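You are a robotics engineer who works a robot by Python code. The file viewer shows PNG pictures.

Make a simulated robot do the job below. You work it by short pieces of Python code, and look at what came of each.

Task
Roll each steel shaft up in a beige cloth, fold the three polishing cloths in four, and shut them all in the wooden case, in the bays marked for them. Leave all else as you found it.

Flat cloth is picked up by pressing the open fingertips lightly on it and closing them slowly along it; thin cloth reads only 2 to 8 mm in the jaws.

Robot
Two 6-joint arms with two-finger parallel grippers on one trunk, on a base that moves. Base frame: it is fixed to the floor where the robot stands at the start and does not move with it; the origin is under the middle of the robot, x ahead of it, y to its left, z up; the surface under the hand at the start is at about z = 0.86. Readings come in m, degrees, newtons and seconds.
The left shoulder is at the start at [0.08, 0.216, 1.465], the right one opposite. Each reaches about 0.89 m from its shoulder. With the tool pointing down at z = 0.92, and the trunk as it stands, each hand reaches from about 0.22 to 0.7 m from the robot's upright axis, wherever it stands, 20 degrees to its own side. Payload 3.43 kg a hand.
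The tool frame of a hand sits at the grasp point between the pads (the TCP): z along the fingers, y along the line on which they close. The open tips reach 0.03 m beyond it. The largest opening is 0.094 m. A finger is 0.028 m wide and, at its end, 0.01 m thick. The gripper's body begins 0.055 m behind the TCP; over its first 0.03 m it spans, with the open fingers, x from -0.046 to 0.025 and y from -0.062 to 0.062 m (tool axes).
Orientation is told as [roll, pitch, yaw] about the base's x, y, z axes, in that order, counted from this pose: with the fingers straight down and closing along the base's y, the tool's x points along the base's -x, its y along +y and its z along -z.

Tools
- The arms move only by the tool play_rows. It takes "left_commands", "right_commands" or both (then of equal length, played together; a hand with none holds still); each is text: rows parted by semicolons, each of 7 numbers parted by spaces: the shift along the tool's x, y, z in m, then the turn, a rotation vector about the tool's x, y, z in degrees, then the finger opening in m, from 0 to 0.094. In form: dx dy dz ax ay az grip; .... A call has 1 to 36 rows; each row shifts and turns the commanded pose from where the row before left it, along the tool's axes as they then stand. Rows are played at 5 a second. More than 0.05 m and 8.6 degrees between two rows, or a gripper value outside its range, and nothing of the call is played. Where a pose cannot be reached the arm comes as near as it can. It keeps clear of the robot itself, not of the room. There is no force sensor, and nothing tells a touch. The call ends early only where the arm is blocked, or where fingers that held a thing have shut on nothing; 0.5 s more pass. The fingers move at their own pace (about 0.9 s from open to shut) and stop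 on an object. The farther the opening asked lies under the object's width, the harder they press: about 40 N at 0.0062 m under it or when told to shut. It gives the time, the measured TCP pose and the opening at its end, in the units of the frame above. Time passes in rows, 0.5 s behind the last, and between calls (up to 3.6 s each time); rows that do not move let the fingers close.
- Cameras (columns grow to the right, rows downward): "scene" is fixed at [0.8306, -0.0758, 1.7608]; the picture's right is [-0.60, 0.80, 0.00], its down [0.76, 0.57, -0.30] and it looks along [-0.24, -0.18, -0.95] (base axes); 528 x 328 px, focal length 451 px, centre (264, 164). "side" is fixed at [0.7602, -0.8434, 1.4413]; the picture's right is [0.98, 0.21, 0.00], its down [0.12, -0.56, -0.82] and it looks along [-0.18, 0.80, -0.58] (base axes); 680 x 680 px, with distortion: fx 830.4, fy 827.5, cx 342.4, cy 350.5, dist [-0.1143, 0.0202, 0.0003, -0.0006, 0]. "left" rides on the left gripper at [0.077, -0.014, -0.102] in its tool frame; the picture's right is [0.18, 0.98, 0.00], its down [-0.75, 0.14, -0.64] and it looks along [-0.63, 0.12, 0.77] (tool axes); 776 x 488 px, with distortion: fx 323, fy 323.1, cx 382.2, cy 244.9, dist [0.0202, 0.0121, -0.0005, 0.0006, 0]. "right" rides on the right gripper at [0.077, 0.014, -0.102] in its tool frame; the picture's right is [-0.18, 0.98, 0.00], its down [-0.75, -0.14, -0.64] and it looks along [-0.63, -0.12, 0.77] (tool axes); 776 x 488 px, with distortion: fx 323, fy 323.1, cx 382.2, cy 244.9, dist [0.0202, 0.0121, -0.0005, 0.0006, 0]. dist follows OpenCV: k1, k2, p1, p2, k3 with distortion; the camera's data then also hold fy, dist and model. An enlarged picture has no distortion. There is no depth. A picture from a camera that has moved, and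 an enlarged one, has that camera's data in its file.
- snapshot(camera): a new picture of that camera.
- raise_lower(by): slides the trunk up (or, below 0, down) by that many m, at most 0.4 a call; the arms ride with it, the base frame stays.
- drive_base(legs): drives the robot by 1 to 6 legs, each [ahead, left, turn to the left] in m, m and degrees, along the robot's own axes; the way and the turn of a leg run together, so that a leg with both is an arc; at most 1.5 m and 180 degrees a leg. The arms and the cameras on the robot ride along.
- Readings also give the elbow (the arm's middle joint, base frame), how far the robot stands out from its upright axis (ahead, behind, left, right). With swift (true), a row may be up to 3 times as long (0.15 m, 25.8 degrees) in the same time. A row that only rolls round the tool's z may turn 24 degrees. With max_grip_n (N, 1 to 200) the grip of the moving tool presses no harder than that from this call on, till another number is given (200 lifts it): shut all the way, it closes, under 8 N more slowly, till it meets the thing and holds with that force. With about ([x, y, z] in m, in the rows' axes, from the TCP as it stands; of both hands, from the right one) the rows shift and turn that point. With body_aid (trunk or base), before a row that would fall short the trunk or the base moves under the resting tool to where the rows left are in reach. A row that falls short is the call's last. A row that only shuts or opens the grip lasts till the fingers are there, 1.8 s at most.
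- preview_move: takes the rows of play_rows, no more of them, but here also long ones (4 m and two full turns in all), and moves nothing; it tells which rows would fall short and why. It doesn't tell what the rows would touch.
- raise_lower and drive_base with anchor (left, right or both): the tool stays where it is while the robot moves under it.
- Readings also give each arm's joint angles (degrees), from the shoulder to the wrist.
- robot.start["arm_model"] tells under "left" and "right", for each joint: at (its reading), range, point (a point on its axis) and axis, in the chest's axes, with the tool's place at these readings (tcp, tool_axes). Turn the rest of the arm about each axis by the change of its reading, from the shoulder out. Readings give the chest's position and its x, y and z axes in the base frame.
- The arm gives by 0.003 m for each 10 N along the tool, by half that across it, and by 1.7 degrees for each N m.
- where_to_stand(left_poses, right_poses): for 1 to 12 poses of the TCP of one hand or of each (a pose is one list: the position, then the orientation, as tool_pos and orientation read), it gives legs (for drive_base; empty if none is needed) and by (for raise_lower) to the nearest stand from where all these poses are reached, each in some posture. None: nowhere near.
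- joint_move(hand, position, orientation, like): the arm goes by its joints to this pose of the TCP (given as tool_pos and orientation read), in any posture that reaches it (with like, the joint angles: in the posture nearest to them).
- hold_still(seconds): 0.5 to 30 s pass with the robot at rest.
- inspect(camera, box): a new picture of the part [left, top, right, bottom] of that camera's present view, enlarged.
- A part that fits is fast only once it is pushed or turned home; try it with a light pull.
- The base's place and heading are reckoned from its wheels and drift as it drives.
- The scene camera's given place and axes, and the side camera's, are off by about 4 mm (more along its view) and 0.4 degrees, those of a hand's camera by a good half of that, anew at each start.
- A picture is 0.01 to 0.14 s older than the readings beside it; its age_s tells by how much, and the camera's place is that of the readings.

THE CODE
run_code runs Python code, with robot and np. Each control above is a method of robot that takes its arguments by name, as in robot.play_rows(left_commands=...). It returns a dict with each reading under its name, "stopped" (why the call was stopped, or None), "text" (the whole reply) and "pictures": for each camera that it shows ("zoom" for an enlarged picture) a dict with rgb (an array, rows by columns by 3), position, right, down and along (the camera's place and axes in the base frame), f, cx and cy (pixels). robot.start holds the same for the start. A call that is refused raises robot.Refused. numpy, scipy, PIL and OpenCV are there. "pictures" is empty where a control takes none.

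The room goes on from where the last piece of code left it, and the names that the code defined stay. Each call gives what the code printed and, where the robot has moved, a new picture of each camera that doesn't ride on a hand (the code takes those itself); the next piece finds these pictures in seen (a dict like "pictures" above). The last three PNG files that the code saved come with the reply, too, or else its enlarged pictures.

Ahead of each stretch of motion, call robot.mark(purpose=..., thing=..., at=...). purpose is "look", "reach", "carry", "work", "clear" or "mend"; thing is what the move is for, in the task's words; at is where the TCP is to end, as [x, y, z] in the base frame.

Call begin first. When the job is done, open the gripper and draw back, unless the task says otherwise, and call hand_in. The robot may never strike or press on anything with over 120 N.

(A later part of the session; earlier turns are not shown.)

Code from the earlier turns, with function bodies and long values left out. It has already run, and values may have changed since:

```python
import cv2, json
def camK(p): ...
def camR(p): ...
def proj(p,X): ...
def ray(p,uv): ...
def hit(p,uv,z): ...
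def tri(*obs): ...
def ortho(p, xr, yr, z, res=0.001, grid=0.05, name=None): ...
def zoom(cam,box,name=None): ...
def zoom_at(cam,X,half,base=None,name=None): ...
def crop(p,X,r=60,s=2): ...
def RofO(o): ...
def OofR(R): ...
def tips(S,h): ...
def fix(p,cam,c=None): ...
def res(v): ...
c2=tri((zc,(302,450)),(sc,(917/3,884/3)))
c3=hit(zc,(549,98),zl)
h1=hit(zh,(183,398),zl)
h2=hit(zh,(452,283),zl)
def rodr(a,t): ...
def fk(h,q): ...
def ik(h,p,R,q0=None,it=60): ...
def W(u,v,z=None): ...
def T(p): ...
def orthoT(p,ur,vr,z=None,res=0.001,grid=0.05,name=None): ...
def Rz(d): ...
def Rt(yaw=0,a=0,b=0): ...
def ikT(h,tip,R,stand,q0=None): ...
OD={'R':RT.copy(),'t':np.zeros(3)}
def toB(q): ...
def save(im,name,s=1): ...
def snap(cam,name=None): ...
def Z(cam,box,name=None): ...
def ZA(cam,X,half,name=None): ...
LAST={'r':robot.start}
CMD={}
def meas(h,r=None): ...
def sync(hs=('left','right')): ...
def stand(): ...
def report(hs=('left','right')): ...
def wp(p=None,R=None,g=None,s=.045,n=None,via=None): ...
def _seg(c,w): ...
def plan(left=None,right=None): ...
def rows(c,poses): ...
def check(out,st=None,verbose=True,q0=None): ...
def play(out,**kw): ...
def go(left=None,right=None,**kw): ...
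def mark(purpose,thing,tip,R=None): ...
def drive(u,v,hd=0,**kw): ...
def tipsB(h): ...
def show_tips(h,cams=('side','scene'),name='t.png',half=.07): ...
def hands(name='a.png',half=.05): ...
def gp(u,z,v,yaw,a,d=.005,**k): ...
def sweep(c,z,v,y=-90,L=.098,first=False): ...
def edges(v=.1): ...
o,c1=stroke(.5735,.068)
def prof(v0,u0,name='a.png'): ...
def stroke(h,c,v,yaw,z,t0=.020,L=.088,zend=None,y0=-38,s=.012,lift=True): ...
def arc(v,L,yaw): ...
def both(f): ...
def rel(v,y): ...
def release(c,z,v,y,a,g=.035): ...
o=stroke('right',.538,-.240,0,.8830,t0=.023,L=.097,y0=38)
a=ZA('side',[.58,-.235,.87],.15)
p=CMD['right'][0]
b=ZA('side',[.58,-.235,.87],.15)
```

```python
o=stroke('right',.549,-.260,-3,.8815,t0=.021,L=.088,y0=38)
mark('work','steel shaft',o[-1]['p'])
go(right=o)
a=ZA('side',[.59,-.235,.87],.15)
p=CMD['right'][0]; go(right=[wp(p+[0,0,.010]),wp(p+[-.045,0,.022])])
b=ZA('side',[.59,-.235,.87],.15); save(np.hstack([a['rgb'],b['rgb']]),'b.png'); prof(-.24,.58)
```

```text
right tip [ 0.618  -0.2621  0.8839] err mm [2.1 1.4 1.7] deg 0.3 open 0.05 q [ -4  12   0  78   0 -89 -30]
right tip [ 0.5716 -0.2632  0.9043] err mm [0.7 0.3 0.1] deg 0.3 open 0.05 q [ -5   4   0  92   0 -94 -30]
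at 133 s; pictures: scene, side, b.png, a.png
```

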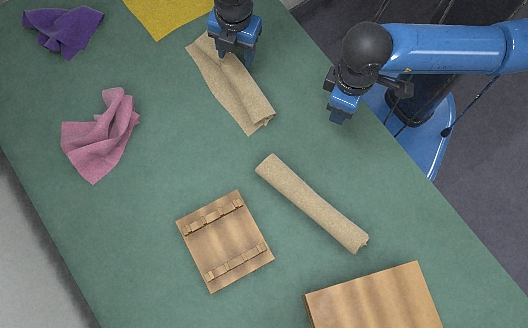

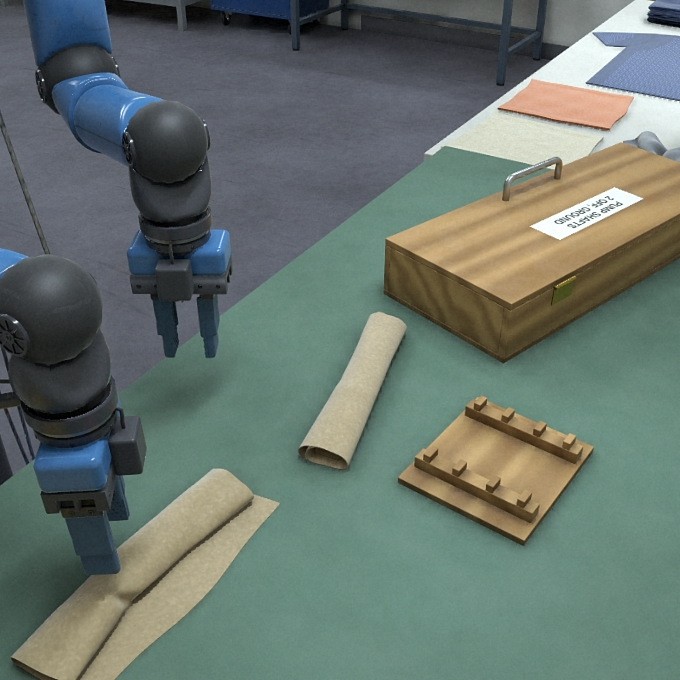

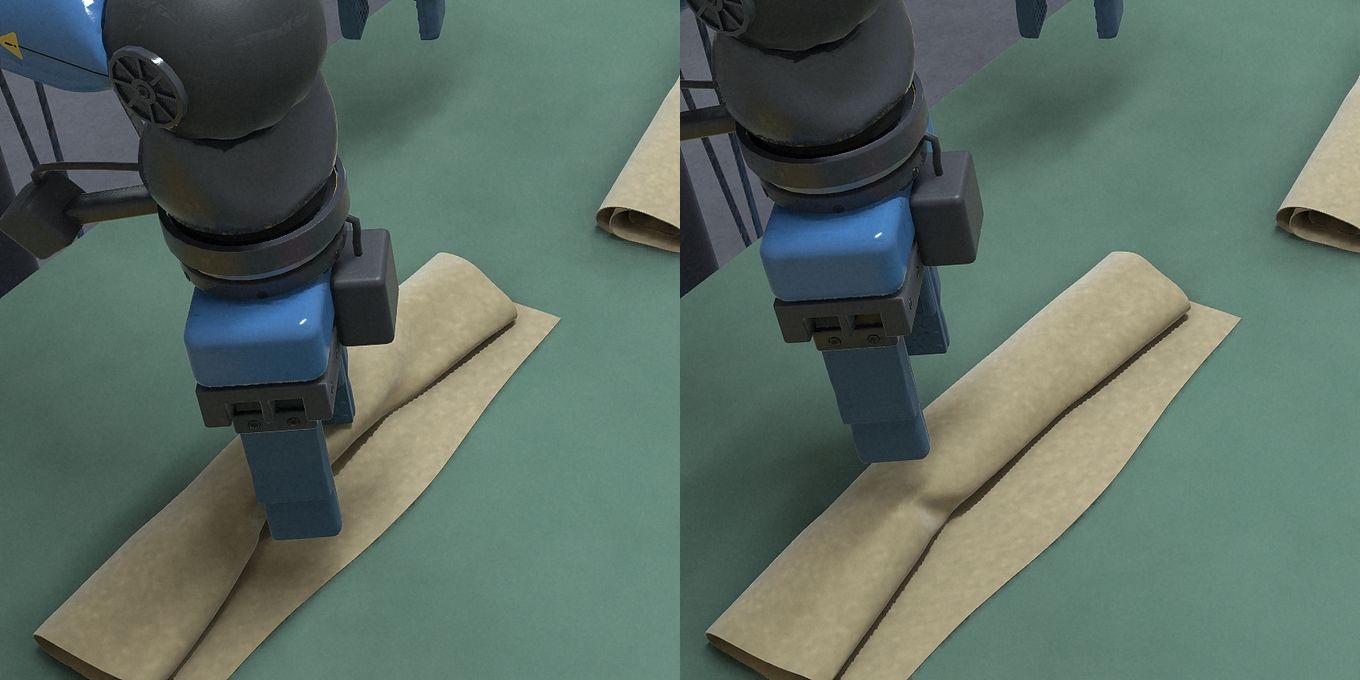

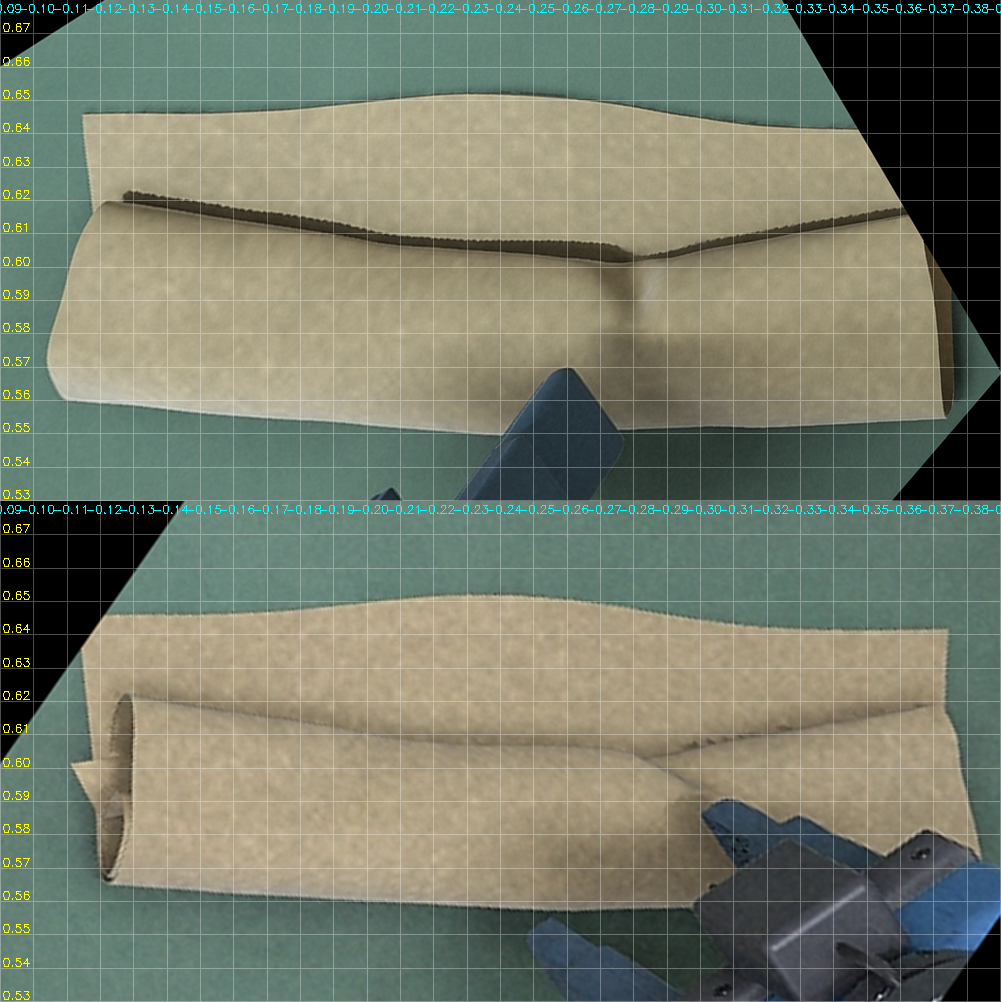

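```python
o=stroke('right',.591,-.250,-1.5,.8820,t0=.022,L=.092,y0=38)
mark('work','steel shaft',o[-1]['p'])
go(right=o)
a=ZA('side',[.62,-.235,.87],.15)
p=CMD['right'][0]; mark('clear','steel shaft',[.62,-.33,.94]); go(right=[wp(p+[0,0,.012]),wp([.62,-.33,.94],Rt(20),via=[p+[0,-.01,.05]])])
b=ZA('side',[.62,-.235,.87],.15); save(np.hstack([a['rgb'],b['rgb']]),'b.png'); prof(-.24,.60)
```

```text
right tip [ 0.6624 -0.2509  0.8827] err mm [1.4 0.9 0. ] deg 0.0 open 0.05 q [ -6  20   0  66   0 -85 -31]
right tip [ 0.6207 -0.3289  0.9398] err mm [ 0.7  1.1 -0.2] deg 0.4 open 0.05 q [   4   12    0   88    0 -100  -24]
at 137 s; pictures: scene, side, b.png, a.png
```

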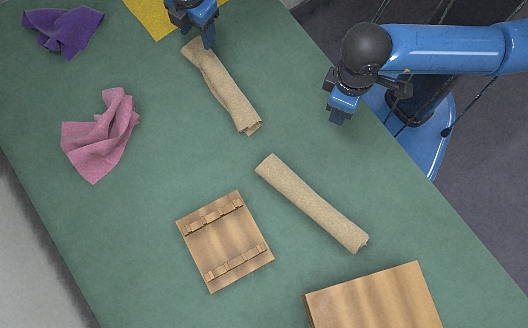

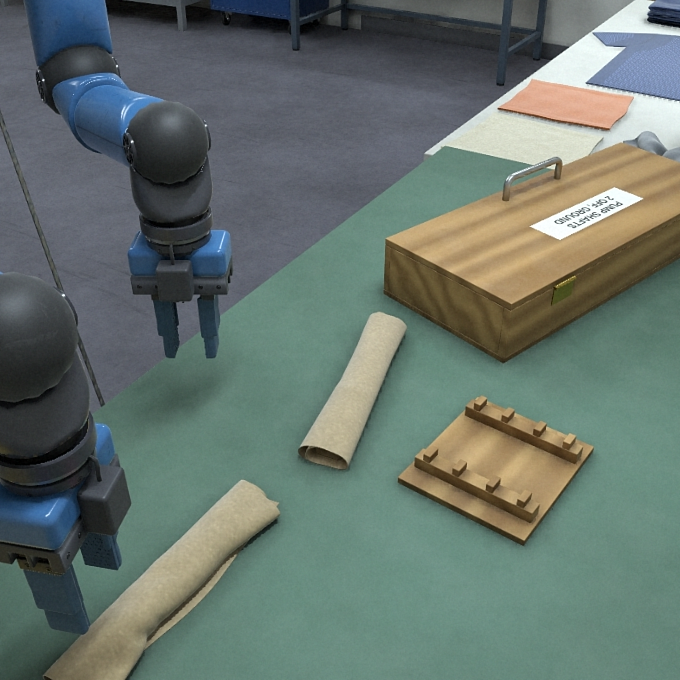

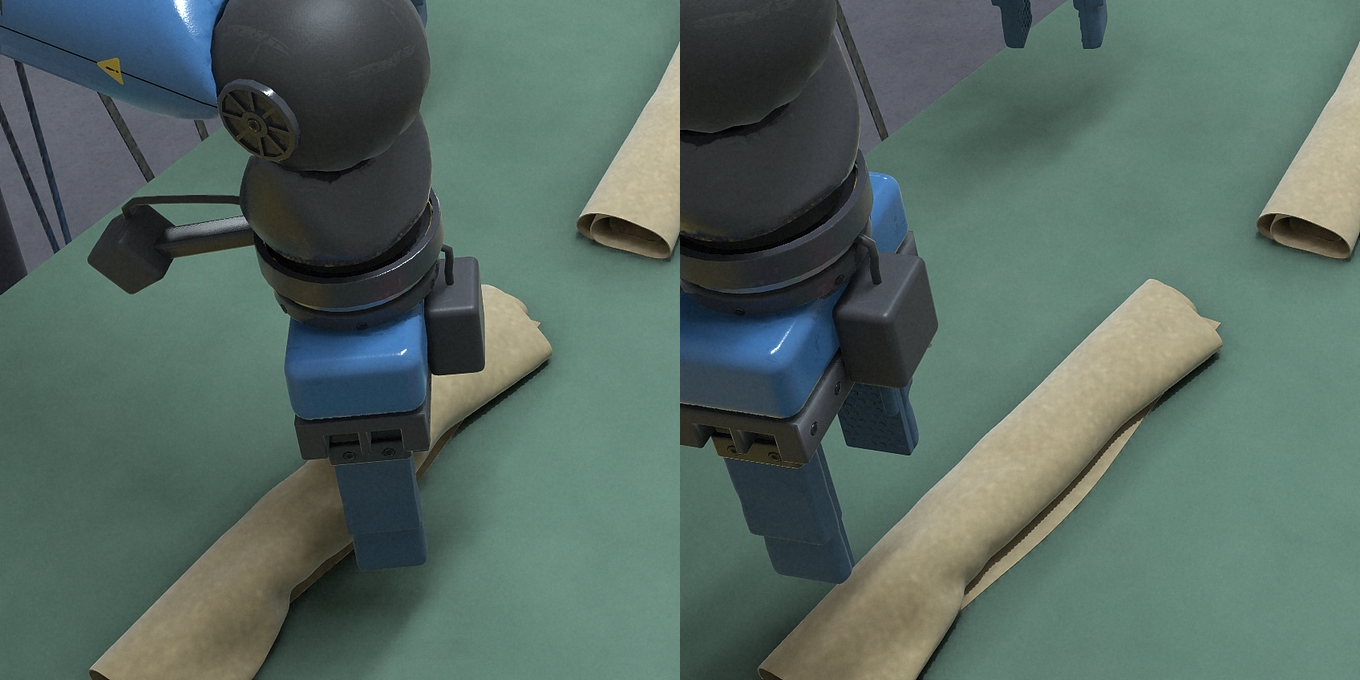

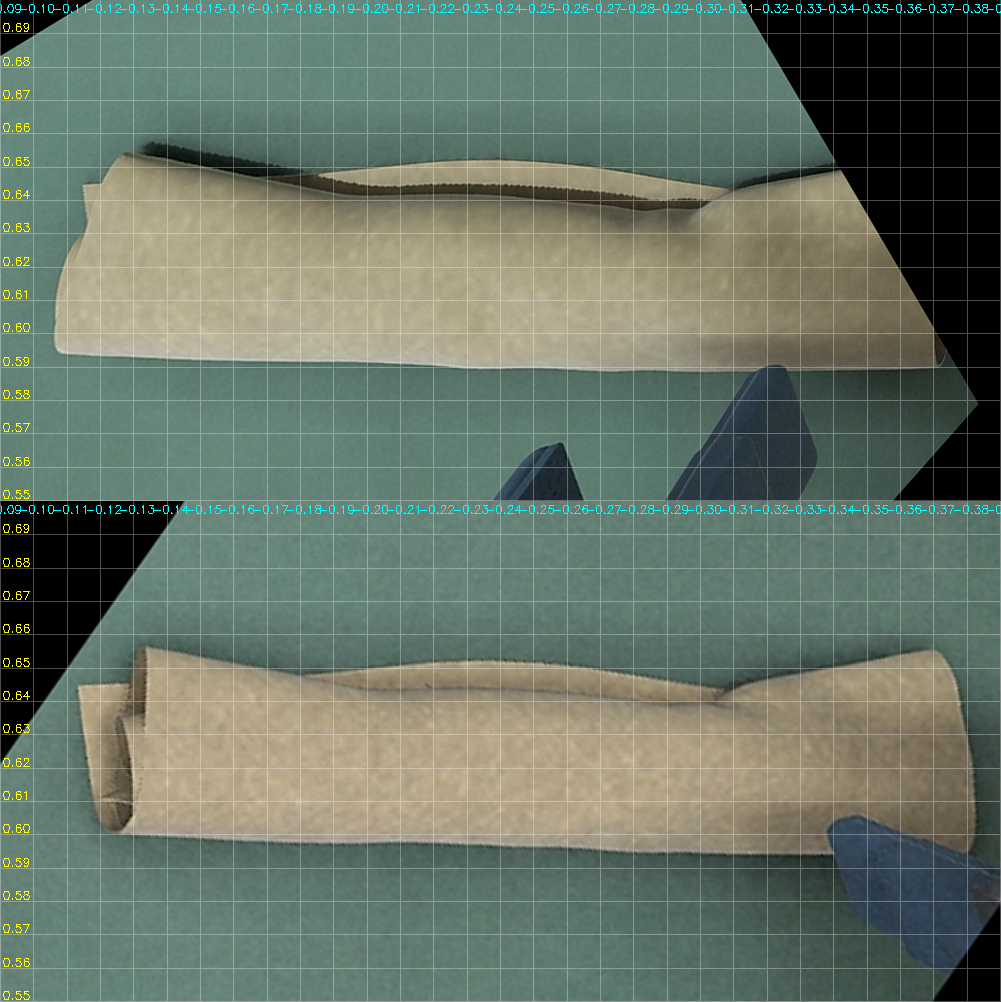

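```python
sc=snap('scene'); sd=snap('side'); save(sc,'a.png',3)
zh_=ZA('side',[.658,.529,.96],.075,'b.png'); zg=ZA('side',[.77,.29,.93],.04,'c.png')
OC=T(c1[0]); OC[2]=0; ex=T(c2[0]-c1[0]); ey=T(c3-c1[0]); print(OC,ex,ey,np.degrees(np.arctan2(ex[1],ex[0])),np.degrees(np.arctan2(ey[1],ey[0]))-90)
print(T(h1),T(h2))
```

```text
Traceback (most recent call last):
  File "code62", line 4, in <module>
    OC=T(c1[0]); OC[2]=0; ex=T(c2[0]-c1[0]); ey=T(c3-c1[0]); print(OC,ex,ey,np.degrees(np.arctan2(ex[1],ex[0])),np.degrees(np.arctan2(ey[1],ey[0]))-90)
         ~~^^^
IndexError: invalid index to scalar variable.
at 137 s; pictures: a.png, b.png, c.png
```

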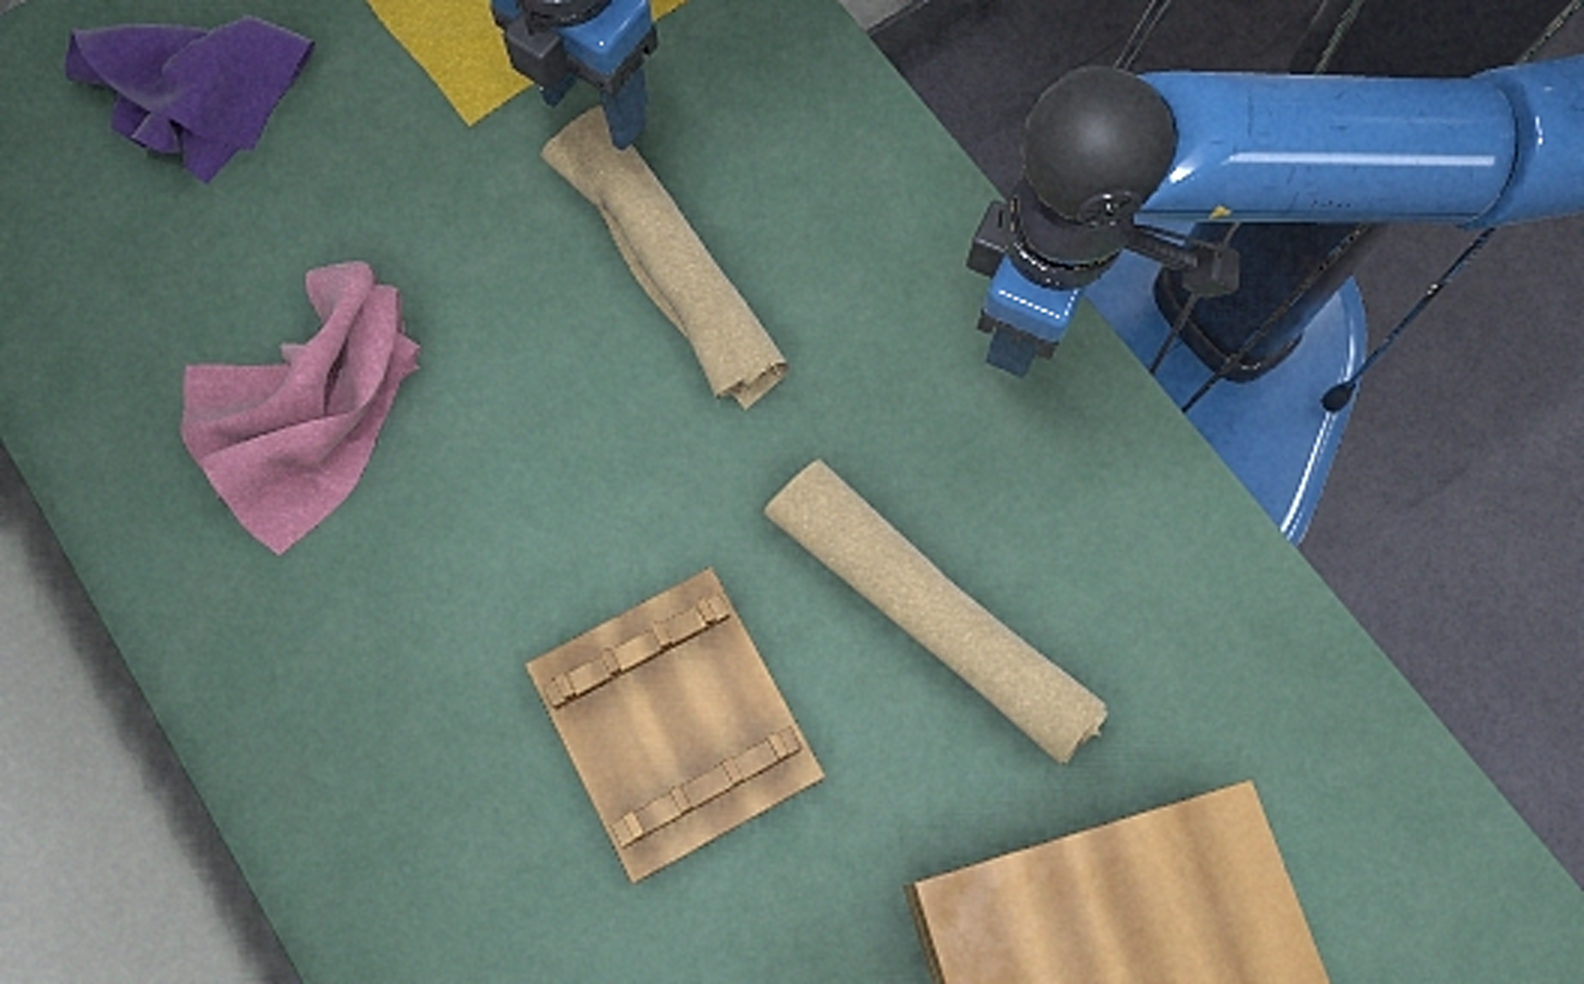

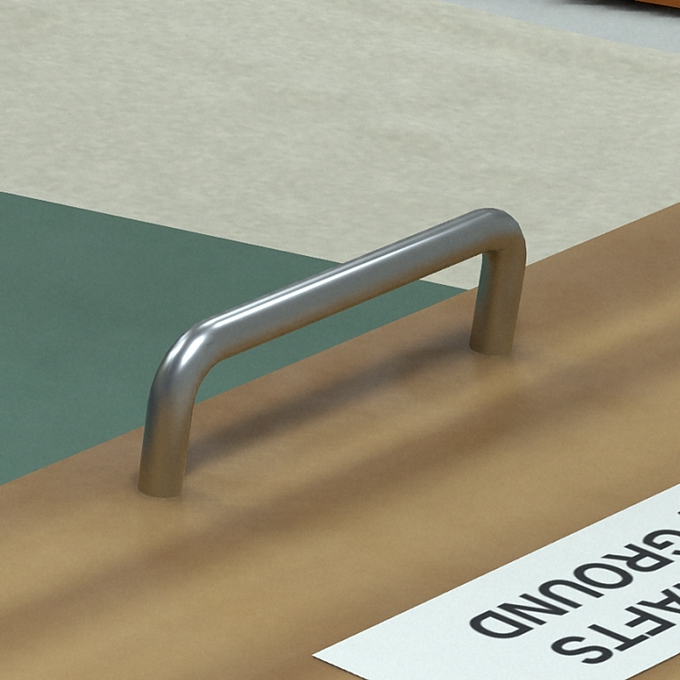

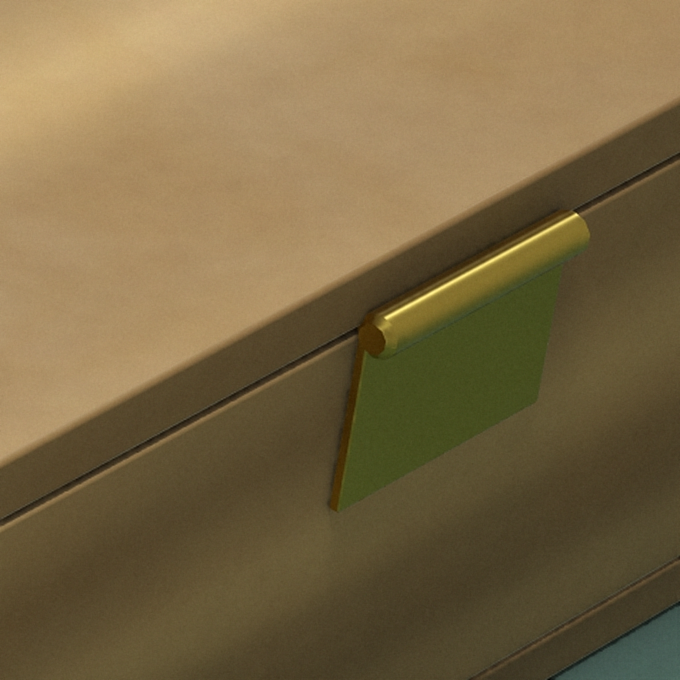

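```python
OC=T([.6073,.098,0]); YC=-19.0; QC=Rz(YC)
print(np.degrees(np.arctan2(*T(np.array([.7749,-.027,0])-[.6073,.098,0])[[1,0]])),np.degrees(np.arctan2(*T(np.array([.9344,.5297,0])-[.6073,.098,0])[[1,0]]))-90)
def CB(d,l,z): return OC+QC@np.array([d,l,z])
def BC(p): return (np.asarray(p)-OC)@QC
def hitd(p,uv,d):
    r=ray(p,uv)[0]@QC; o=BC(p['position']); return o+r*(d-o[0])/r[0]
f1,f2=BC(hit(zh_,(160,490),.9426)),BC(hit(zh_,(492,348),.9426)); print(f1,f2)
print('bar',hitd(zh_,(350,283),(f1[0]+f2[0])/2),'hinge',hitd(zg,(372,338),.211))
# stays
def plane(p,a,b):
    r=ray(p,[a,b]); n=np.cross(r[0],r[1]); return n,n@p['position']
n1,d1=plane(sd,(0,115),(104,405))
for a,b in(((1370,228),(1185,412)),((1195,295),(1152,372))):
    n2,d2=plane(sc,np.array(a)/3,np.array(b)/3)
    for z in(.3,.86,1.2): print(z,np.linalg.solve(np.array([n1,n2,[0,0,1]]),[d1,d2,z])-[*stand()[:2],0])
```

```text
-18.716436961885602 -19.151285977481905
[0.0244 0.2103 0.9426] [0.0242 0.3309 0.9426]
bar [0.0243 0.2707 0.9754] hinge [0.211  0.082  0.9327]
0.3 [0.2229 0.1114 0.3   ]
0.86 [0.0964 0.1218 0.86  ]
1.2 [0.0195 0.1281 1.2   ]
0.3 [0.224  0.1107 0.3   ]
0.86 [0.1762 0.0675 0.86  ]
1.2 [0.1472 0.0412 1.2   ]
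at 137 s; pictures: none, as the robot has not moved
```

```python
DZ=.0016
HG=np.array([.211,.9327+DZ]); BAR=np.array([.0243,.9754+DZ])
def lidpose(th,a,l=.2707,depth=.014,y=-90):
    t=np.radians(th); r=BAR-HG; b=HG+np.array([r[0]*np.cos(t)+r[1]*np.sin(t),-r[0]*np.sin(t)+r[1]*np.cos(t)])
    R=QC@Rt(y,a); return CB(b[0],l,b[1])+R[:,2]*depth,R
def tiltfor(th): return np.interp(th,[0,20,45,70,90,100,110,120],[20,28,32,30,20,12,3,-5])
for st in((.15,.33,-10,1.505),(.15,.36,-10,1.505),(.15,.30,-10,1.505)):
    q=None; o=[]
    for th in(0,15,30,45,60,75,90,100,105,110,115):
        t,R=lidpose(th,tiltfor(th)); q,e=ikT('left',t,R,st,q); o.append((th,int(q[3]),int(q[5]),round(float(e),3)))
    print(st,o)
    for h,y in(('right',90),('left',-90)):
        o=[]
        for d,l in((.055,.17),(.155,.17),(.055,.37),(.155,.37)):
            q,e=ikT(h,CB(d,l,.871),QC@Rt(y,10),st); o.append((d,l,int(q[3]),round(float(e),3)))
        print('  ',h,o)
```

```text
(0.15, 0.33, -10, 1.505) [(0, 109, -86, 0.0), (15, 115, -87, 0.0), (30, 117, -89, 0.0), (45, 116, -91, 0.0), (60, 109, -93, 0.0), (75, 98, -95, 0.0), (90, 80, -95, 0.0), (100, 60, -93, 0.0), (105, 44, -90, 0.0), (110, 18, -80, 0.005), (115, 22, -85, 0.036)]
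   right [(0.055, 0.17, 32, 0.0), (0.155, 0.17, 22, 0.04), (0.055, 0.37, 2, 0.134), (0.155, 0.37, 22, 0.174)]
   left [(0.055, 0.17, 87, 0.0), (0.155, 0.17, 65, 0.0), (0.055, 0.37, 74, 0.0), (0.155, 0.37, 47, 0.0)]
(0.15, 0.36, -10, 1.505) [(0, 109, -85, 0.0), (15, 115, -86, 0.0), (30, 117, -89, 0.0), (45, 116, -90, 0.0), (60, 109, -93, 0.0), (75, 97, -94, 0.0), (90, 79, -94, 0.0), (100, 58, -92, 0.0), (105, 41, -88, 0.0), (110, 2, -71, 0.011), (115, 2, -75, 0.04)]
   right [(0.055, 0.17, 43, 0.0), (0.155, 0.17, 22, 0.029), (0.055, 0.37, 2, 0.117), (0.155, 0.37, 22, 0.158)]
   left [(0.055, 0.17, 86, 0.0), (0.155, 0.17, 62, 0.0), (0.055, 0.37, 75, 0.0), (0.155, 0.37, 48, 0.0)]
(0.15, 0.3, -10, 1.505) [(0, 108, -86, 0.0), (15, 115, -88, 0.0), (30, 117, -90, 0.0), (45, 115, -92, 0.0), (60, 109, -94, 0.0), (75, 98, -95, 0.0), (90, 80, -95, 0.0), (100, 61, -94, 0.0), (105, 46, -91, 0.0), (110, 12, -77, 0.002), (115, 23, -86, 0.032)]
   right [(0.055, 0.17, 6, 0.005), (0.155, 0.17, 22, 0.053), (0.055, 0.37, 2, 0.153), (0.155, 0.37, 23, 0.19)]
   left [(0.055, 0.17, 89, 0.0), (0.155, 0.17, 67, 0.0), (0.055, 0.37, 72, 0.0), (0.155, 0.37, 45, 0.0)]
at 137 s; pictures: none, as the robot has not moved
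```

```python
sync()
S3=(.15,.33,-10)
def premap(t,R,S):
    s=stand(); Q=Rz(s[2]-S[2]); return np.array([s[0],s[1],0])+Q@(np.array(t)-[S[0],S[1],0]),Q@R
t,R=lidpose(0,20); tl,Rl=premap(t-R[:,2]*.06,R,S3)
gB=np.array([.627,-.243,.8638]); RB=Rt(88.5)
mark('reach','rolled steel shaft',gB)
go(right=[wp(gB+[0,0,.035],RB,.07,via=[gB+[0,0,.08]]),wp(gB,s=.012),wp(g=0.,n=5),wp()],left=[wp(tl,Rl,.04,via=[[.5,0,1.03]])],max_grip_n=30)
a=ZA('side',[.62,-.235,.87],.15); save(a,'b.png'); snap('right','a.png');
```

```text
left tip [0.5579 0.2049 1.0206] err mm [ 1.1 -0.7  0.4] deg 0.3 open 0.0398 q [  16   -6    0  121    8  -97 -113]
right tip [ 0.6277 -0.2437  0.8634] err mm [ 0.7 -0.7 -0.4] deg 0.4 open 0.0246 q [ -7  15   0  70   0 -85 -81]
at 148 s; pictures: scene, side, b.png, a.png
```

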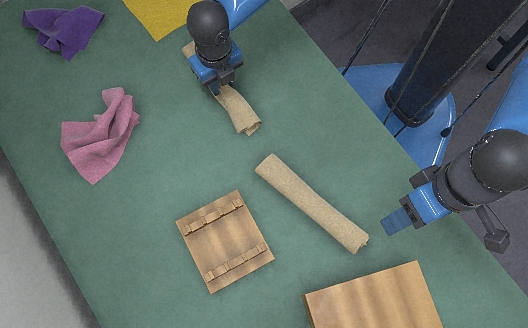

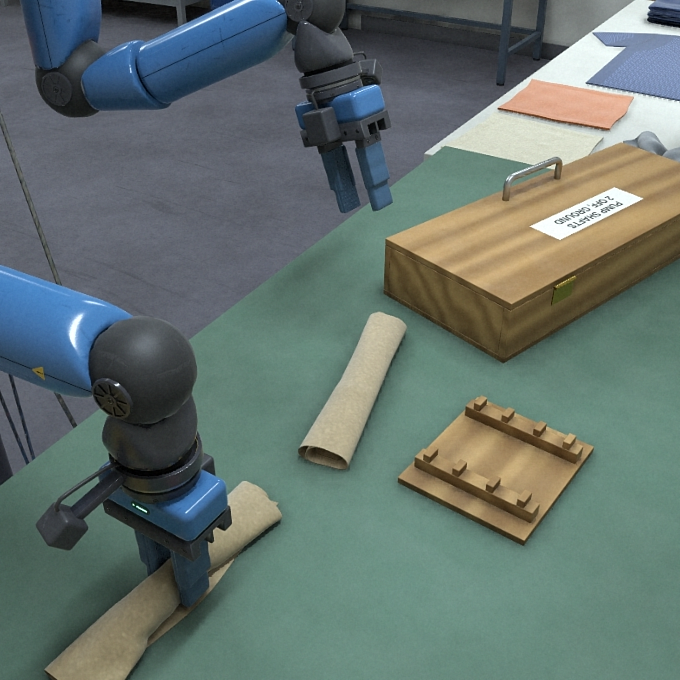

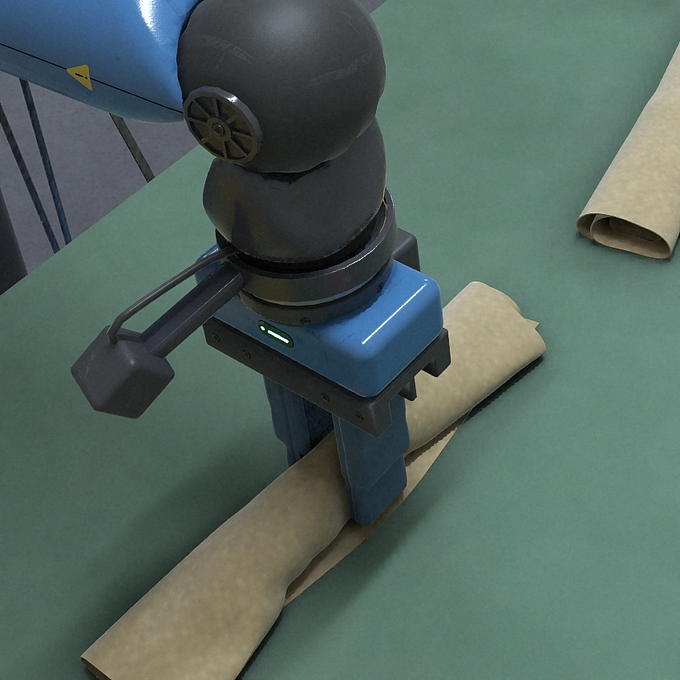

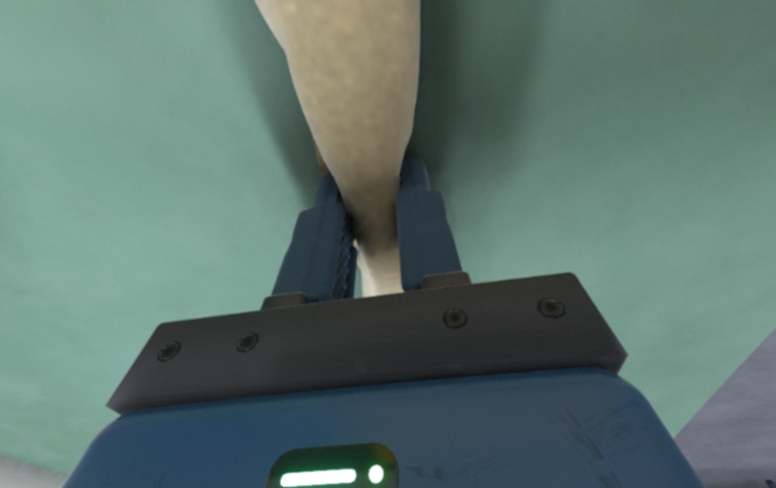

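```python
mark('carry','rolled steel shaft',[.634,.08,.985])
go(right=[wp([.62,-.243,.985],s=.03)])
a=ZA('side',[.62,-.235,.97],.15,'b.png')
assert .022<LAST['r']['right_opening']<.03
```

```text
right tip [ 0.621  -0.243   0.9852] err mm [ 1.  -0.   0.2] deg 0.4 open 0.0244 q [  -7   14    0   94    0 -108  -81]
at 150 s; pictures: scene, side, b.png
```

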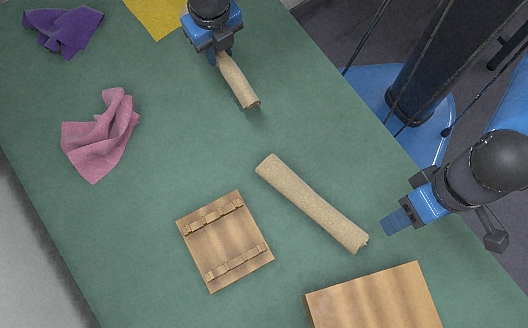

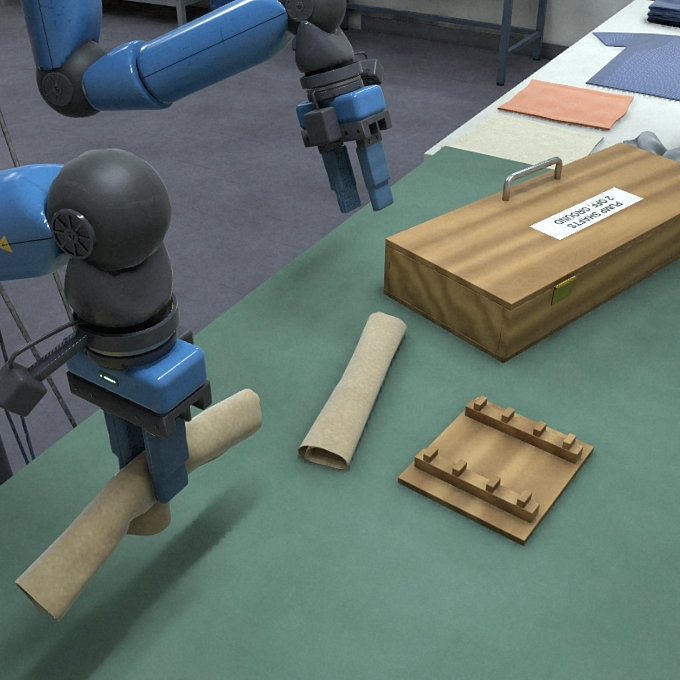

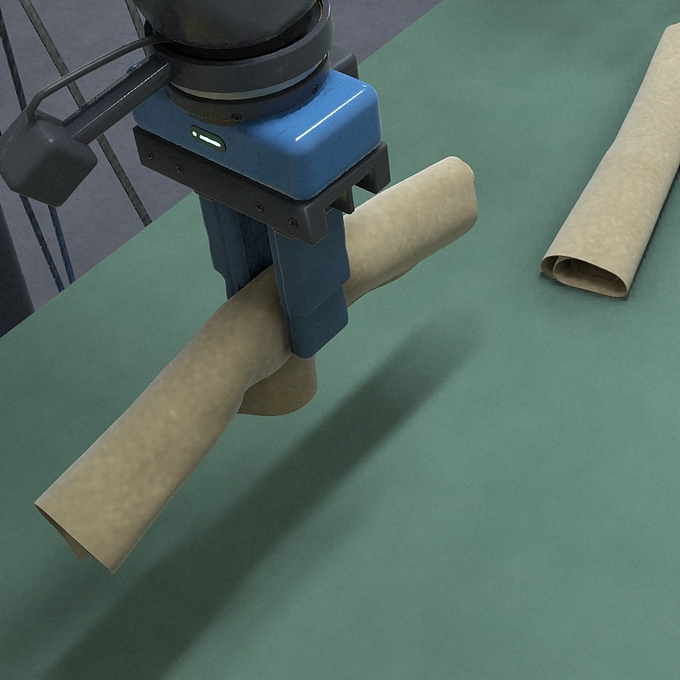

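```python
t,R=lidpose(0,20); mark('reach','wooden case',t,R)
drive(*S3); report()
p=snap('left'); im=p['rgb'].copy()
for q in proj(p,np.array([CB(.0243,l,z) for l,z in((.2103,.9426),(.3309,.9426),(.2707,.9754),(.23,.9754),(.31,.9754))]+[CB(0,0,.9426),CB(0,.1,.9426),CB(0,.27,.9426)])): cv2.circle(im,tuple(map(int,q)),2,(255,0,0),-1)
save(im,'a.png',1.5); zs=show_tips('left',cams=('side',),name='b.png')
```

```text
stand [ 0.1481  0.327  -9.2646  1.5045] None [0.56, 0.4, 0.4, 0.37]
left tip [0.6403 0.537  1.0207] err mm [0. 0. 0.] deg 0.0 open 0.0398 q [  16   -6    0  121    8  -97 -113]
right tip [0.6265 0.0848 0.9836] err mm [0. 0. 0.] deg 0.0 open 0.0244 q [  -7   14    0   93    0 -107  -81]
side scale 1.0 offset 0 [[228.0, 369.0], [310.0, 338.0], [375.0, 355.0], [457.0, 324.0]]
at 164 s; pictures: scene, side, a.png, b.png
```

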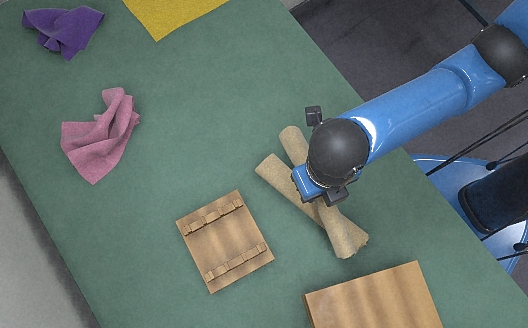

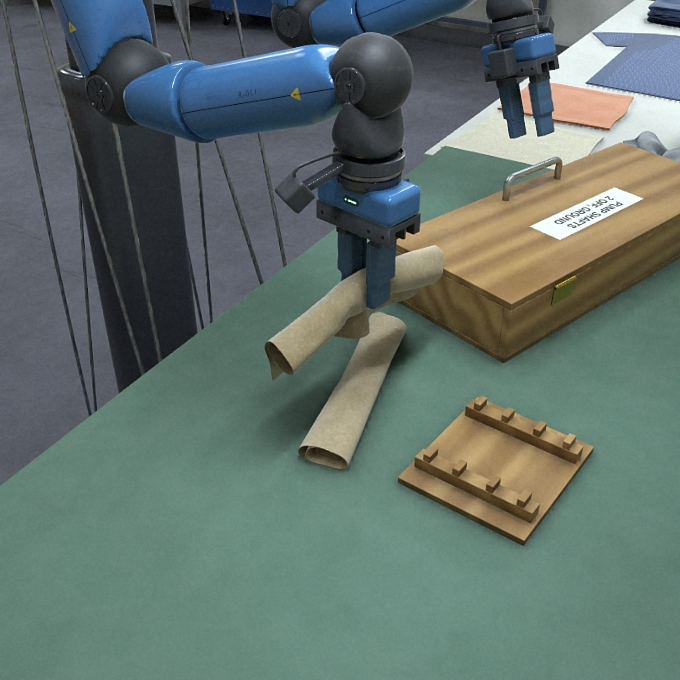

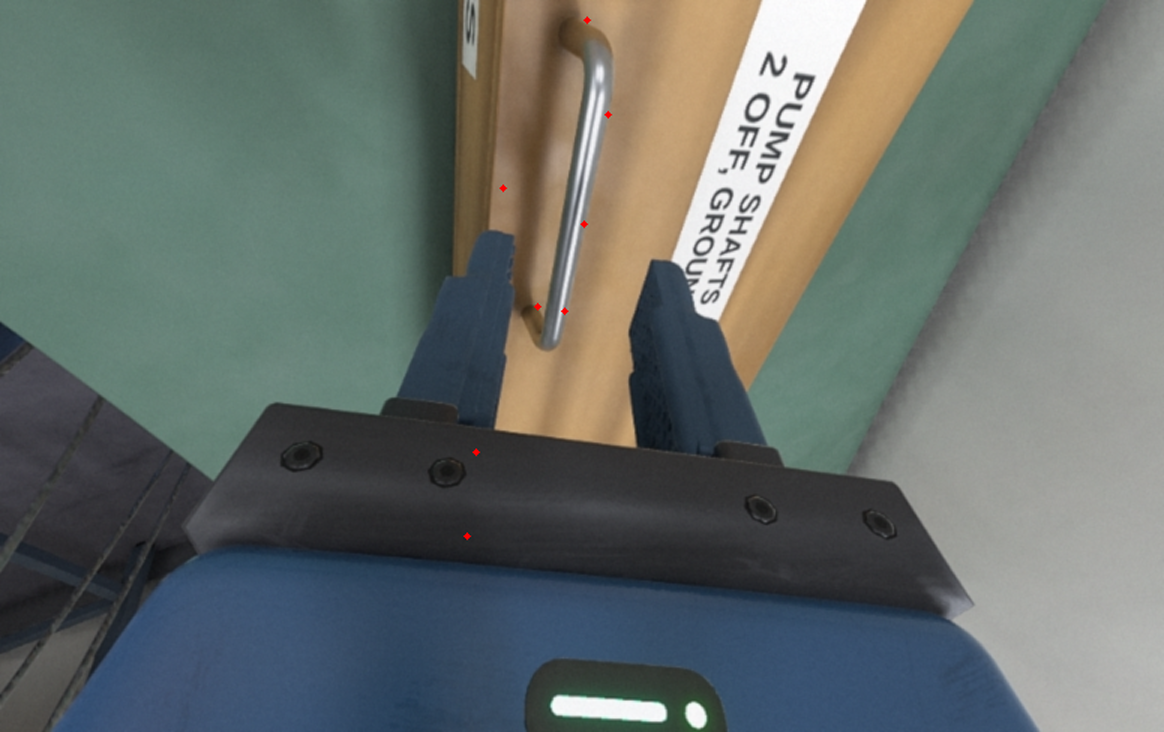

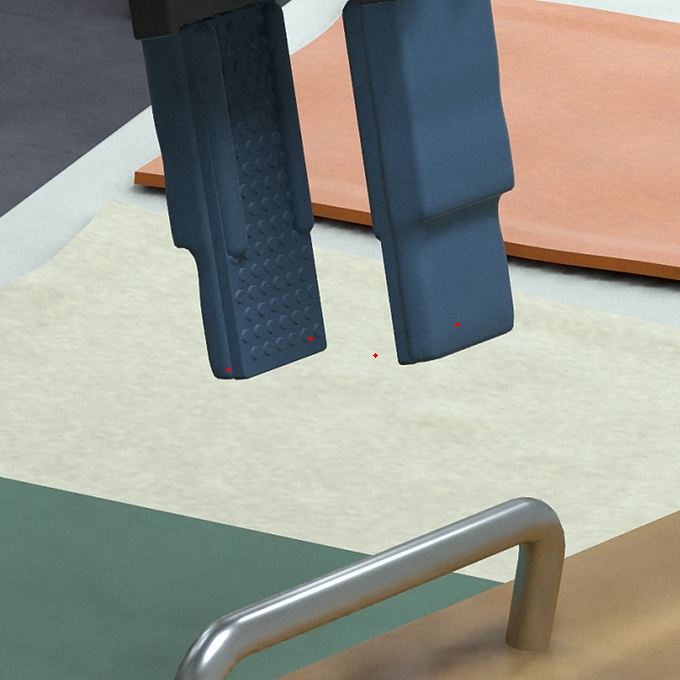

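```python
a=Z('left',[270,0,450,113],'a.png'); b=Z('left',[300,170,430,250]); pr_=snap('right'); save(np.hstack([b['rgb'],pr_['rgb']]),'b.png')
zs2=show_tips('right',name='c.png')
```

```text
Traceback (most recent call last):
  File "code68", line 2, in <module>
    a=Z('left',[270,0,450,113],'a.png'); b=Z('left',[300,170,430,250]); pr_=snap('right'); save(np.hstack([b['rgb'],pr_['rgb']]),'b.png')
                                                                                                ~~~~~~~~~^^^^^^^^^^^^^^^^^^^^^^^
ValueError: all the input array dimensions except for the concatenation axis must match exactly, but along dimension 0, the array at index 0 has size 487 and the array at index 1 has size 488
at 164 s; pictures: a.png
```

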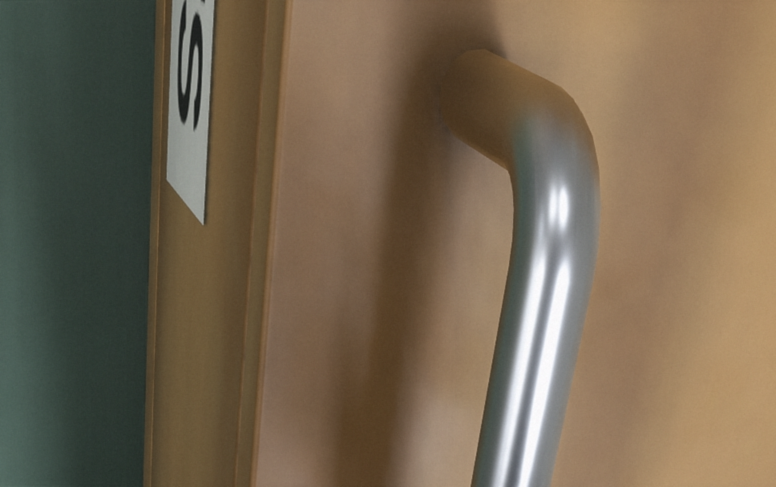

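```python
def hs(ims):
    ims=[i['rgb'] if isinstance(i,dict) else i for i in ims]; H=max(i.shape[0] for i in ims)
    return np.hstack([np.pad(i,((0,H-i.shape[0]),(0,0),(0,0))) for i in ims])
save(hs([b,pr_]),'b.png')
zs2=show_tips('right',name='c.png')
print('foot2',BC(hit(a,(480,97),.9426)),'expected',f2, 'front edge',BC(hit(a,[(290,0),(258,487)],.9426)))
```

```text
side scale 1.0 offset 0 [[430.0, 339.0], [343.0, 392.0], [341.0, 298.0], [253.0, 349.0]]
scene scale 2.073 offset 680 [[528.0, 429.0], [469.0, 307.0], [635.0, 382.0], [576.0, 261.0]]
foot2 [0.0197 0.3264 0.9426] expected [0.0242 0.3309 0.9426] front edge [[-0.0052  0.3321  0.9426]
 [-0.0038  0.2763  0.9426]]
at 164 s; pictures: b.png, c.png
```

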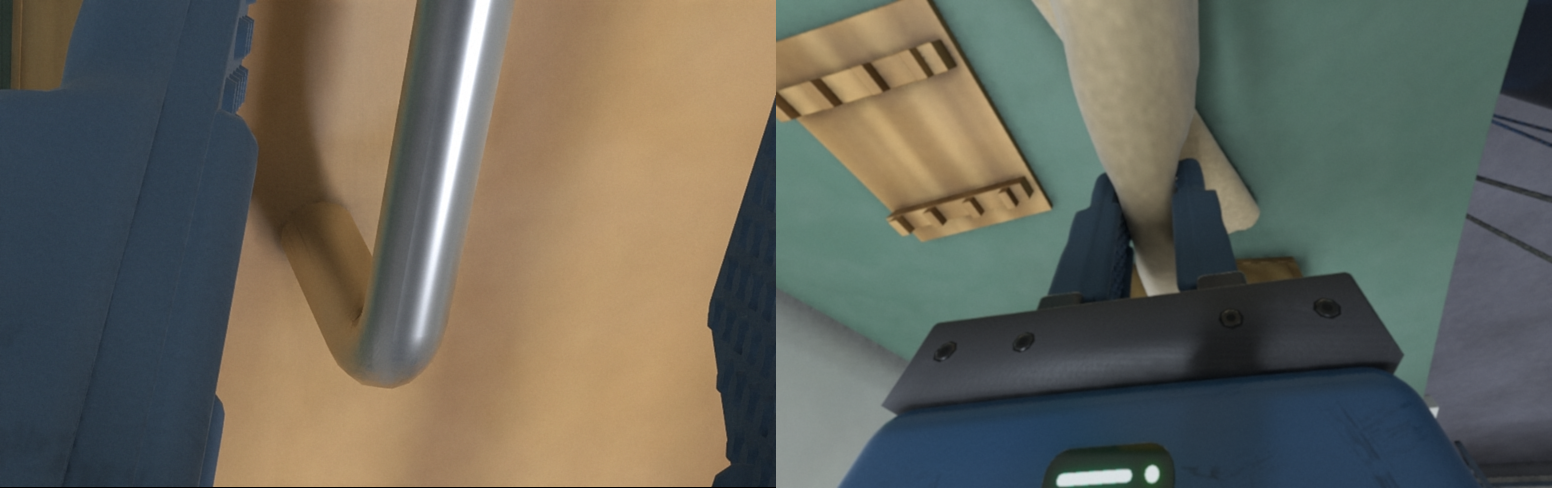

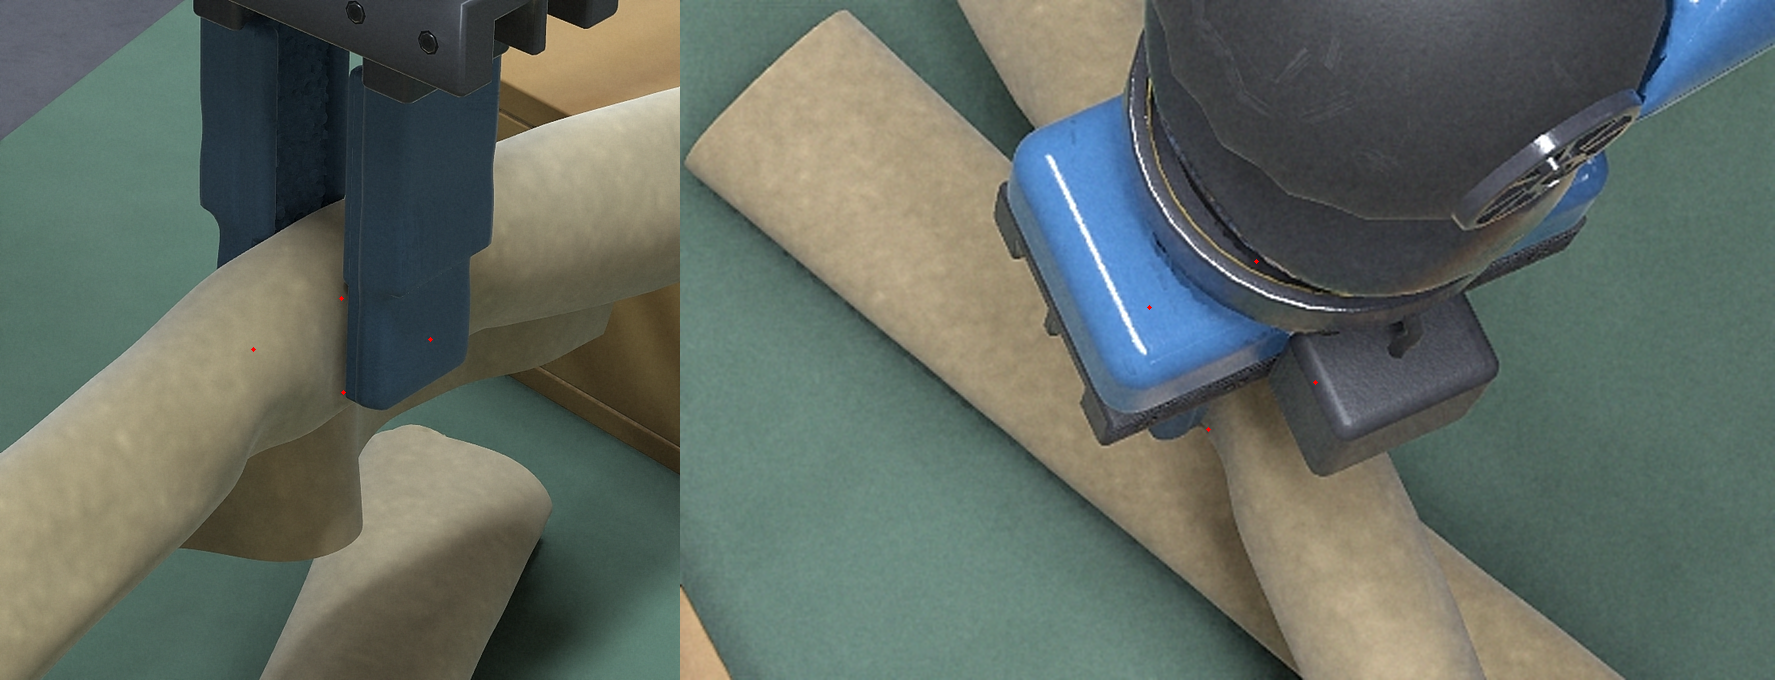

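```python
def relocate(seenp,truep):
    A=np.array(seenp)[:,:2]; B=np.array(truep)[:,:2]; a,b=A.mean(0),B.mean(0)
    H=(B-b).T@(A-a); th=np.arctan2(H[0,1]-H[1,0],H[0,0]+H[1,1]) if len(A)>1 else 0
    Q=Rz(np.degrees(th)); t=np.r_[a,0]-Q@np.r_[b,0]   # seen = Q true + t
    print('turn',np.degrees(th).round(2),'shift',(a-b).round(4),'resid mm',((B@Q[:2,:2].T+t[:2]-A)*1e3).round(1).tolist())
    OD['t']=OD['t']+OD['R']@t; OD['R']=OD['R']@Q; sync()
RK=hit(sc,np.array([(825,775),(634,881),(711,568),(527,664)])/3,.866); print(RK)
relocate([hit(a,(480,97),.9426),hit(b,(318,228),.9426),hit(pr_,(276,207),.866),hit(pr_,(144,241),.866)],[CB(*f2),CB(*f1),RK[0],RK[1]])
t,R=lidpose(0,20)
go(left=[wp(t-R[:,2]*.035,R,.036),wp(t,s=.018),wp(g=0.)],max_grip_n=20)
ZA('side',t+[0,0,.02],.08,'a.png'); snap('left','b.png');
```

```text
[[ 0.7467  0.1275  0.866 ]
 [ 0.8843  0.1117  0.866 ]
 [ 0.7299 -0.0297  0.866 ]
 [ 0.8669 -0.0455  0.866 ]]
turn 0.61 shift [-0.003  -0.0009] resid mm [[-0.1, 1.3], [-0.3, -0.5], [1.5, -0.1], [-1.1, -0.7]]
left tip [0.6625 0.5278 0.9635] err mm [-0.4  0.4 -0.3] deg 0.1 open 0.0098 q [  14   -5    0  110    8  -86 -112]
at 167 s; pictures: scene, side, a.png, b.png
```

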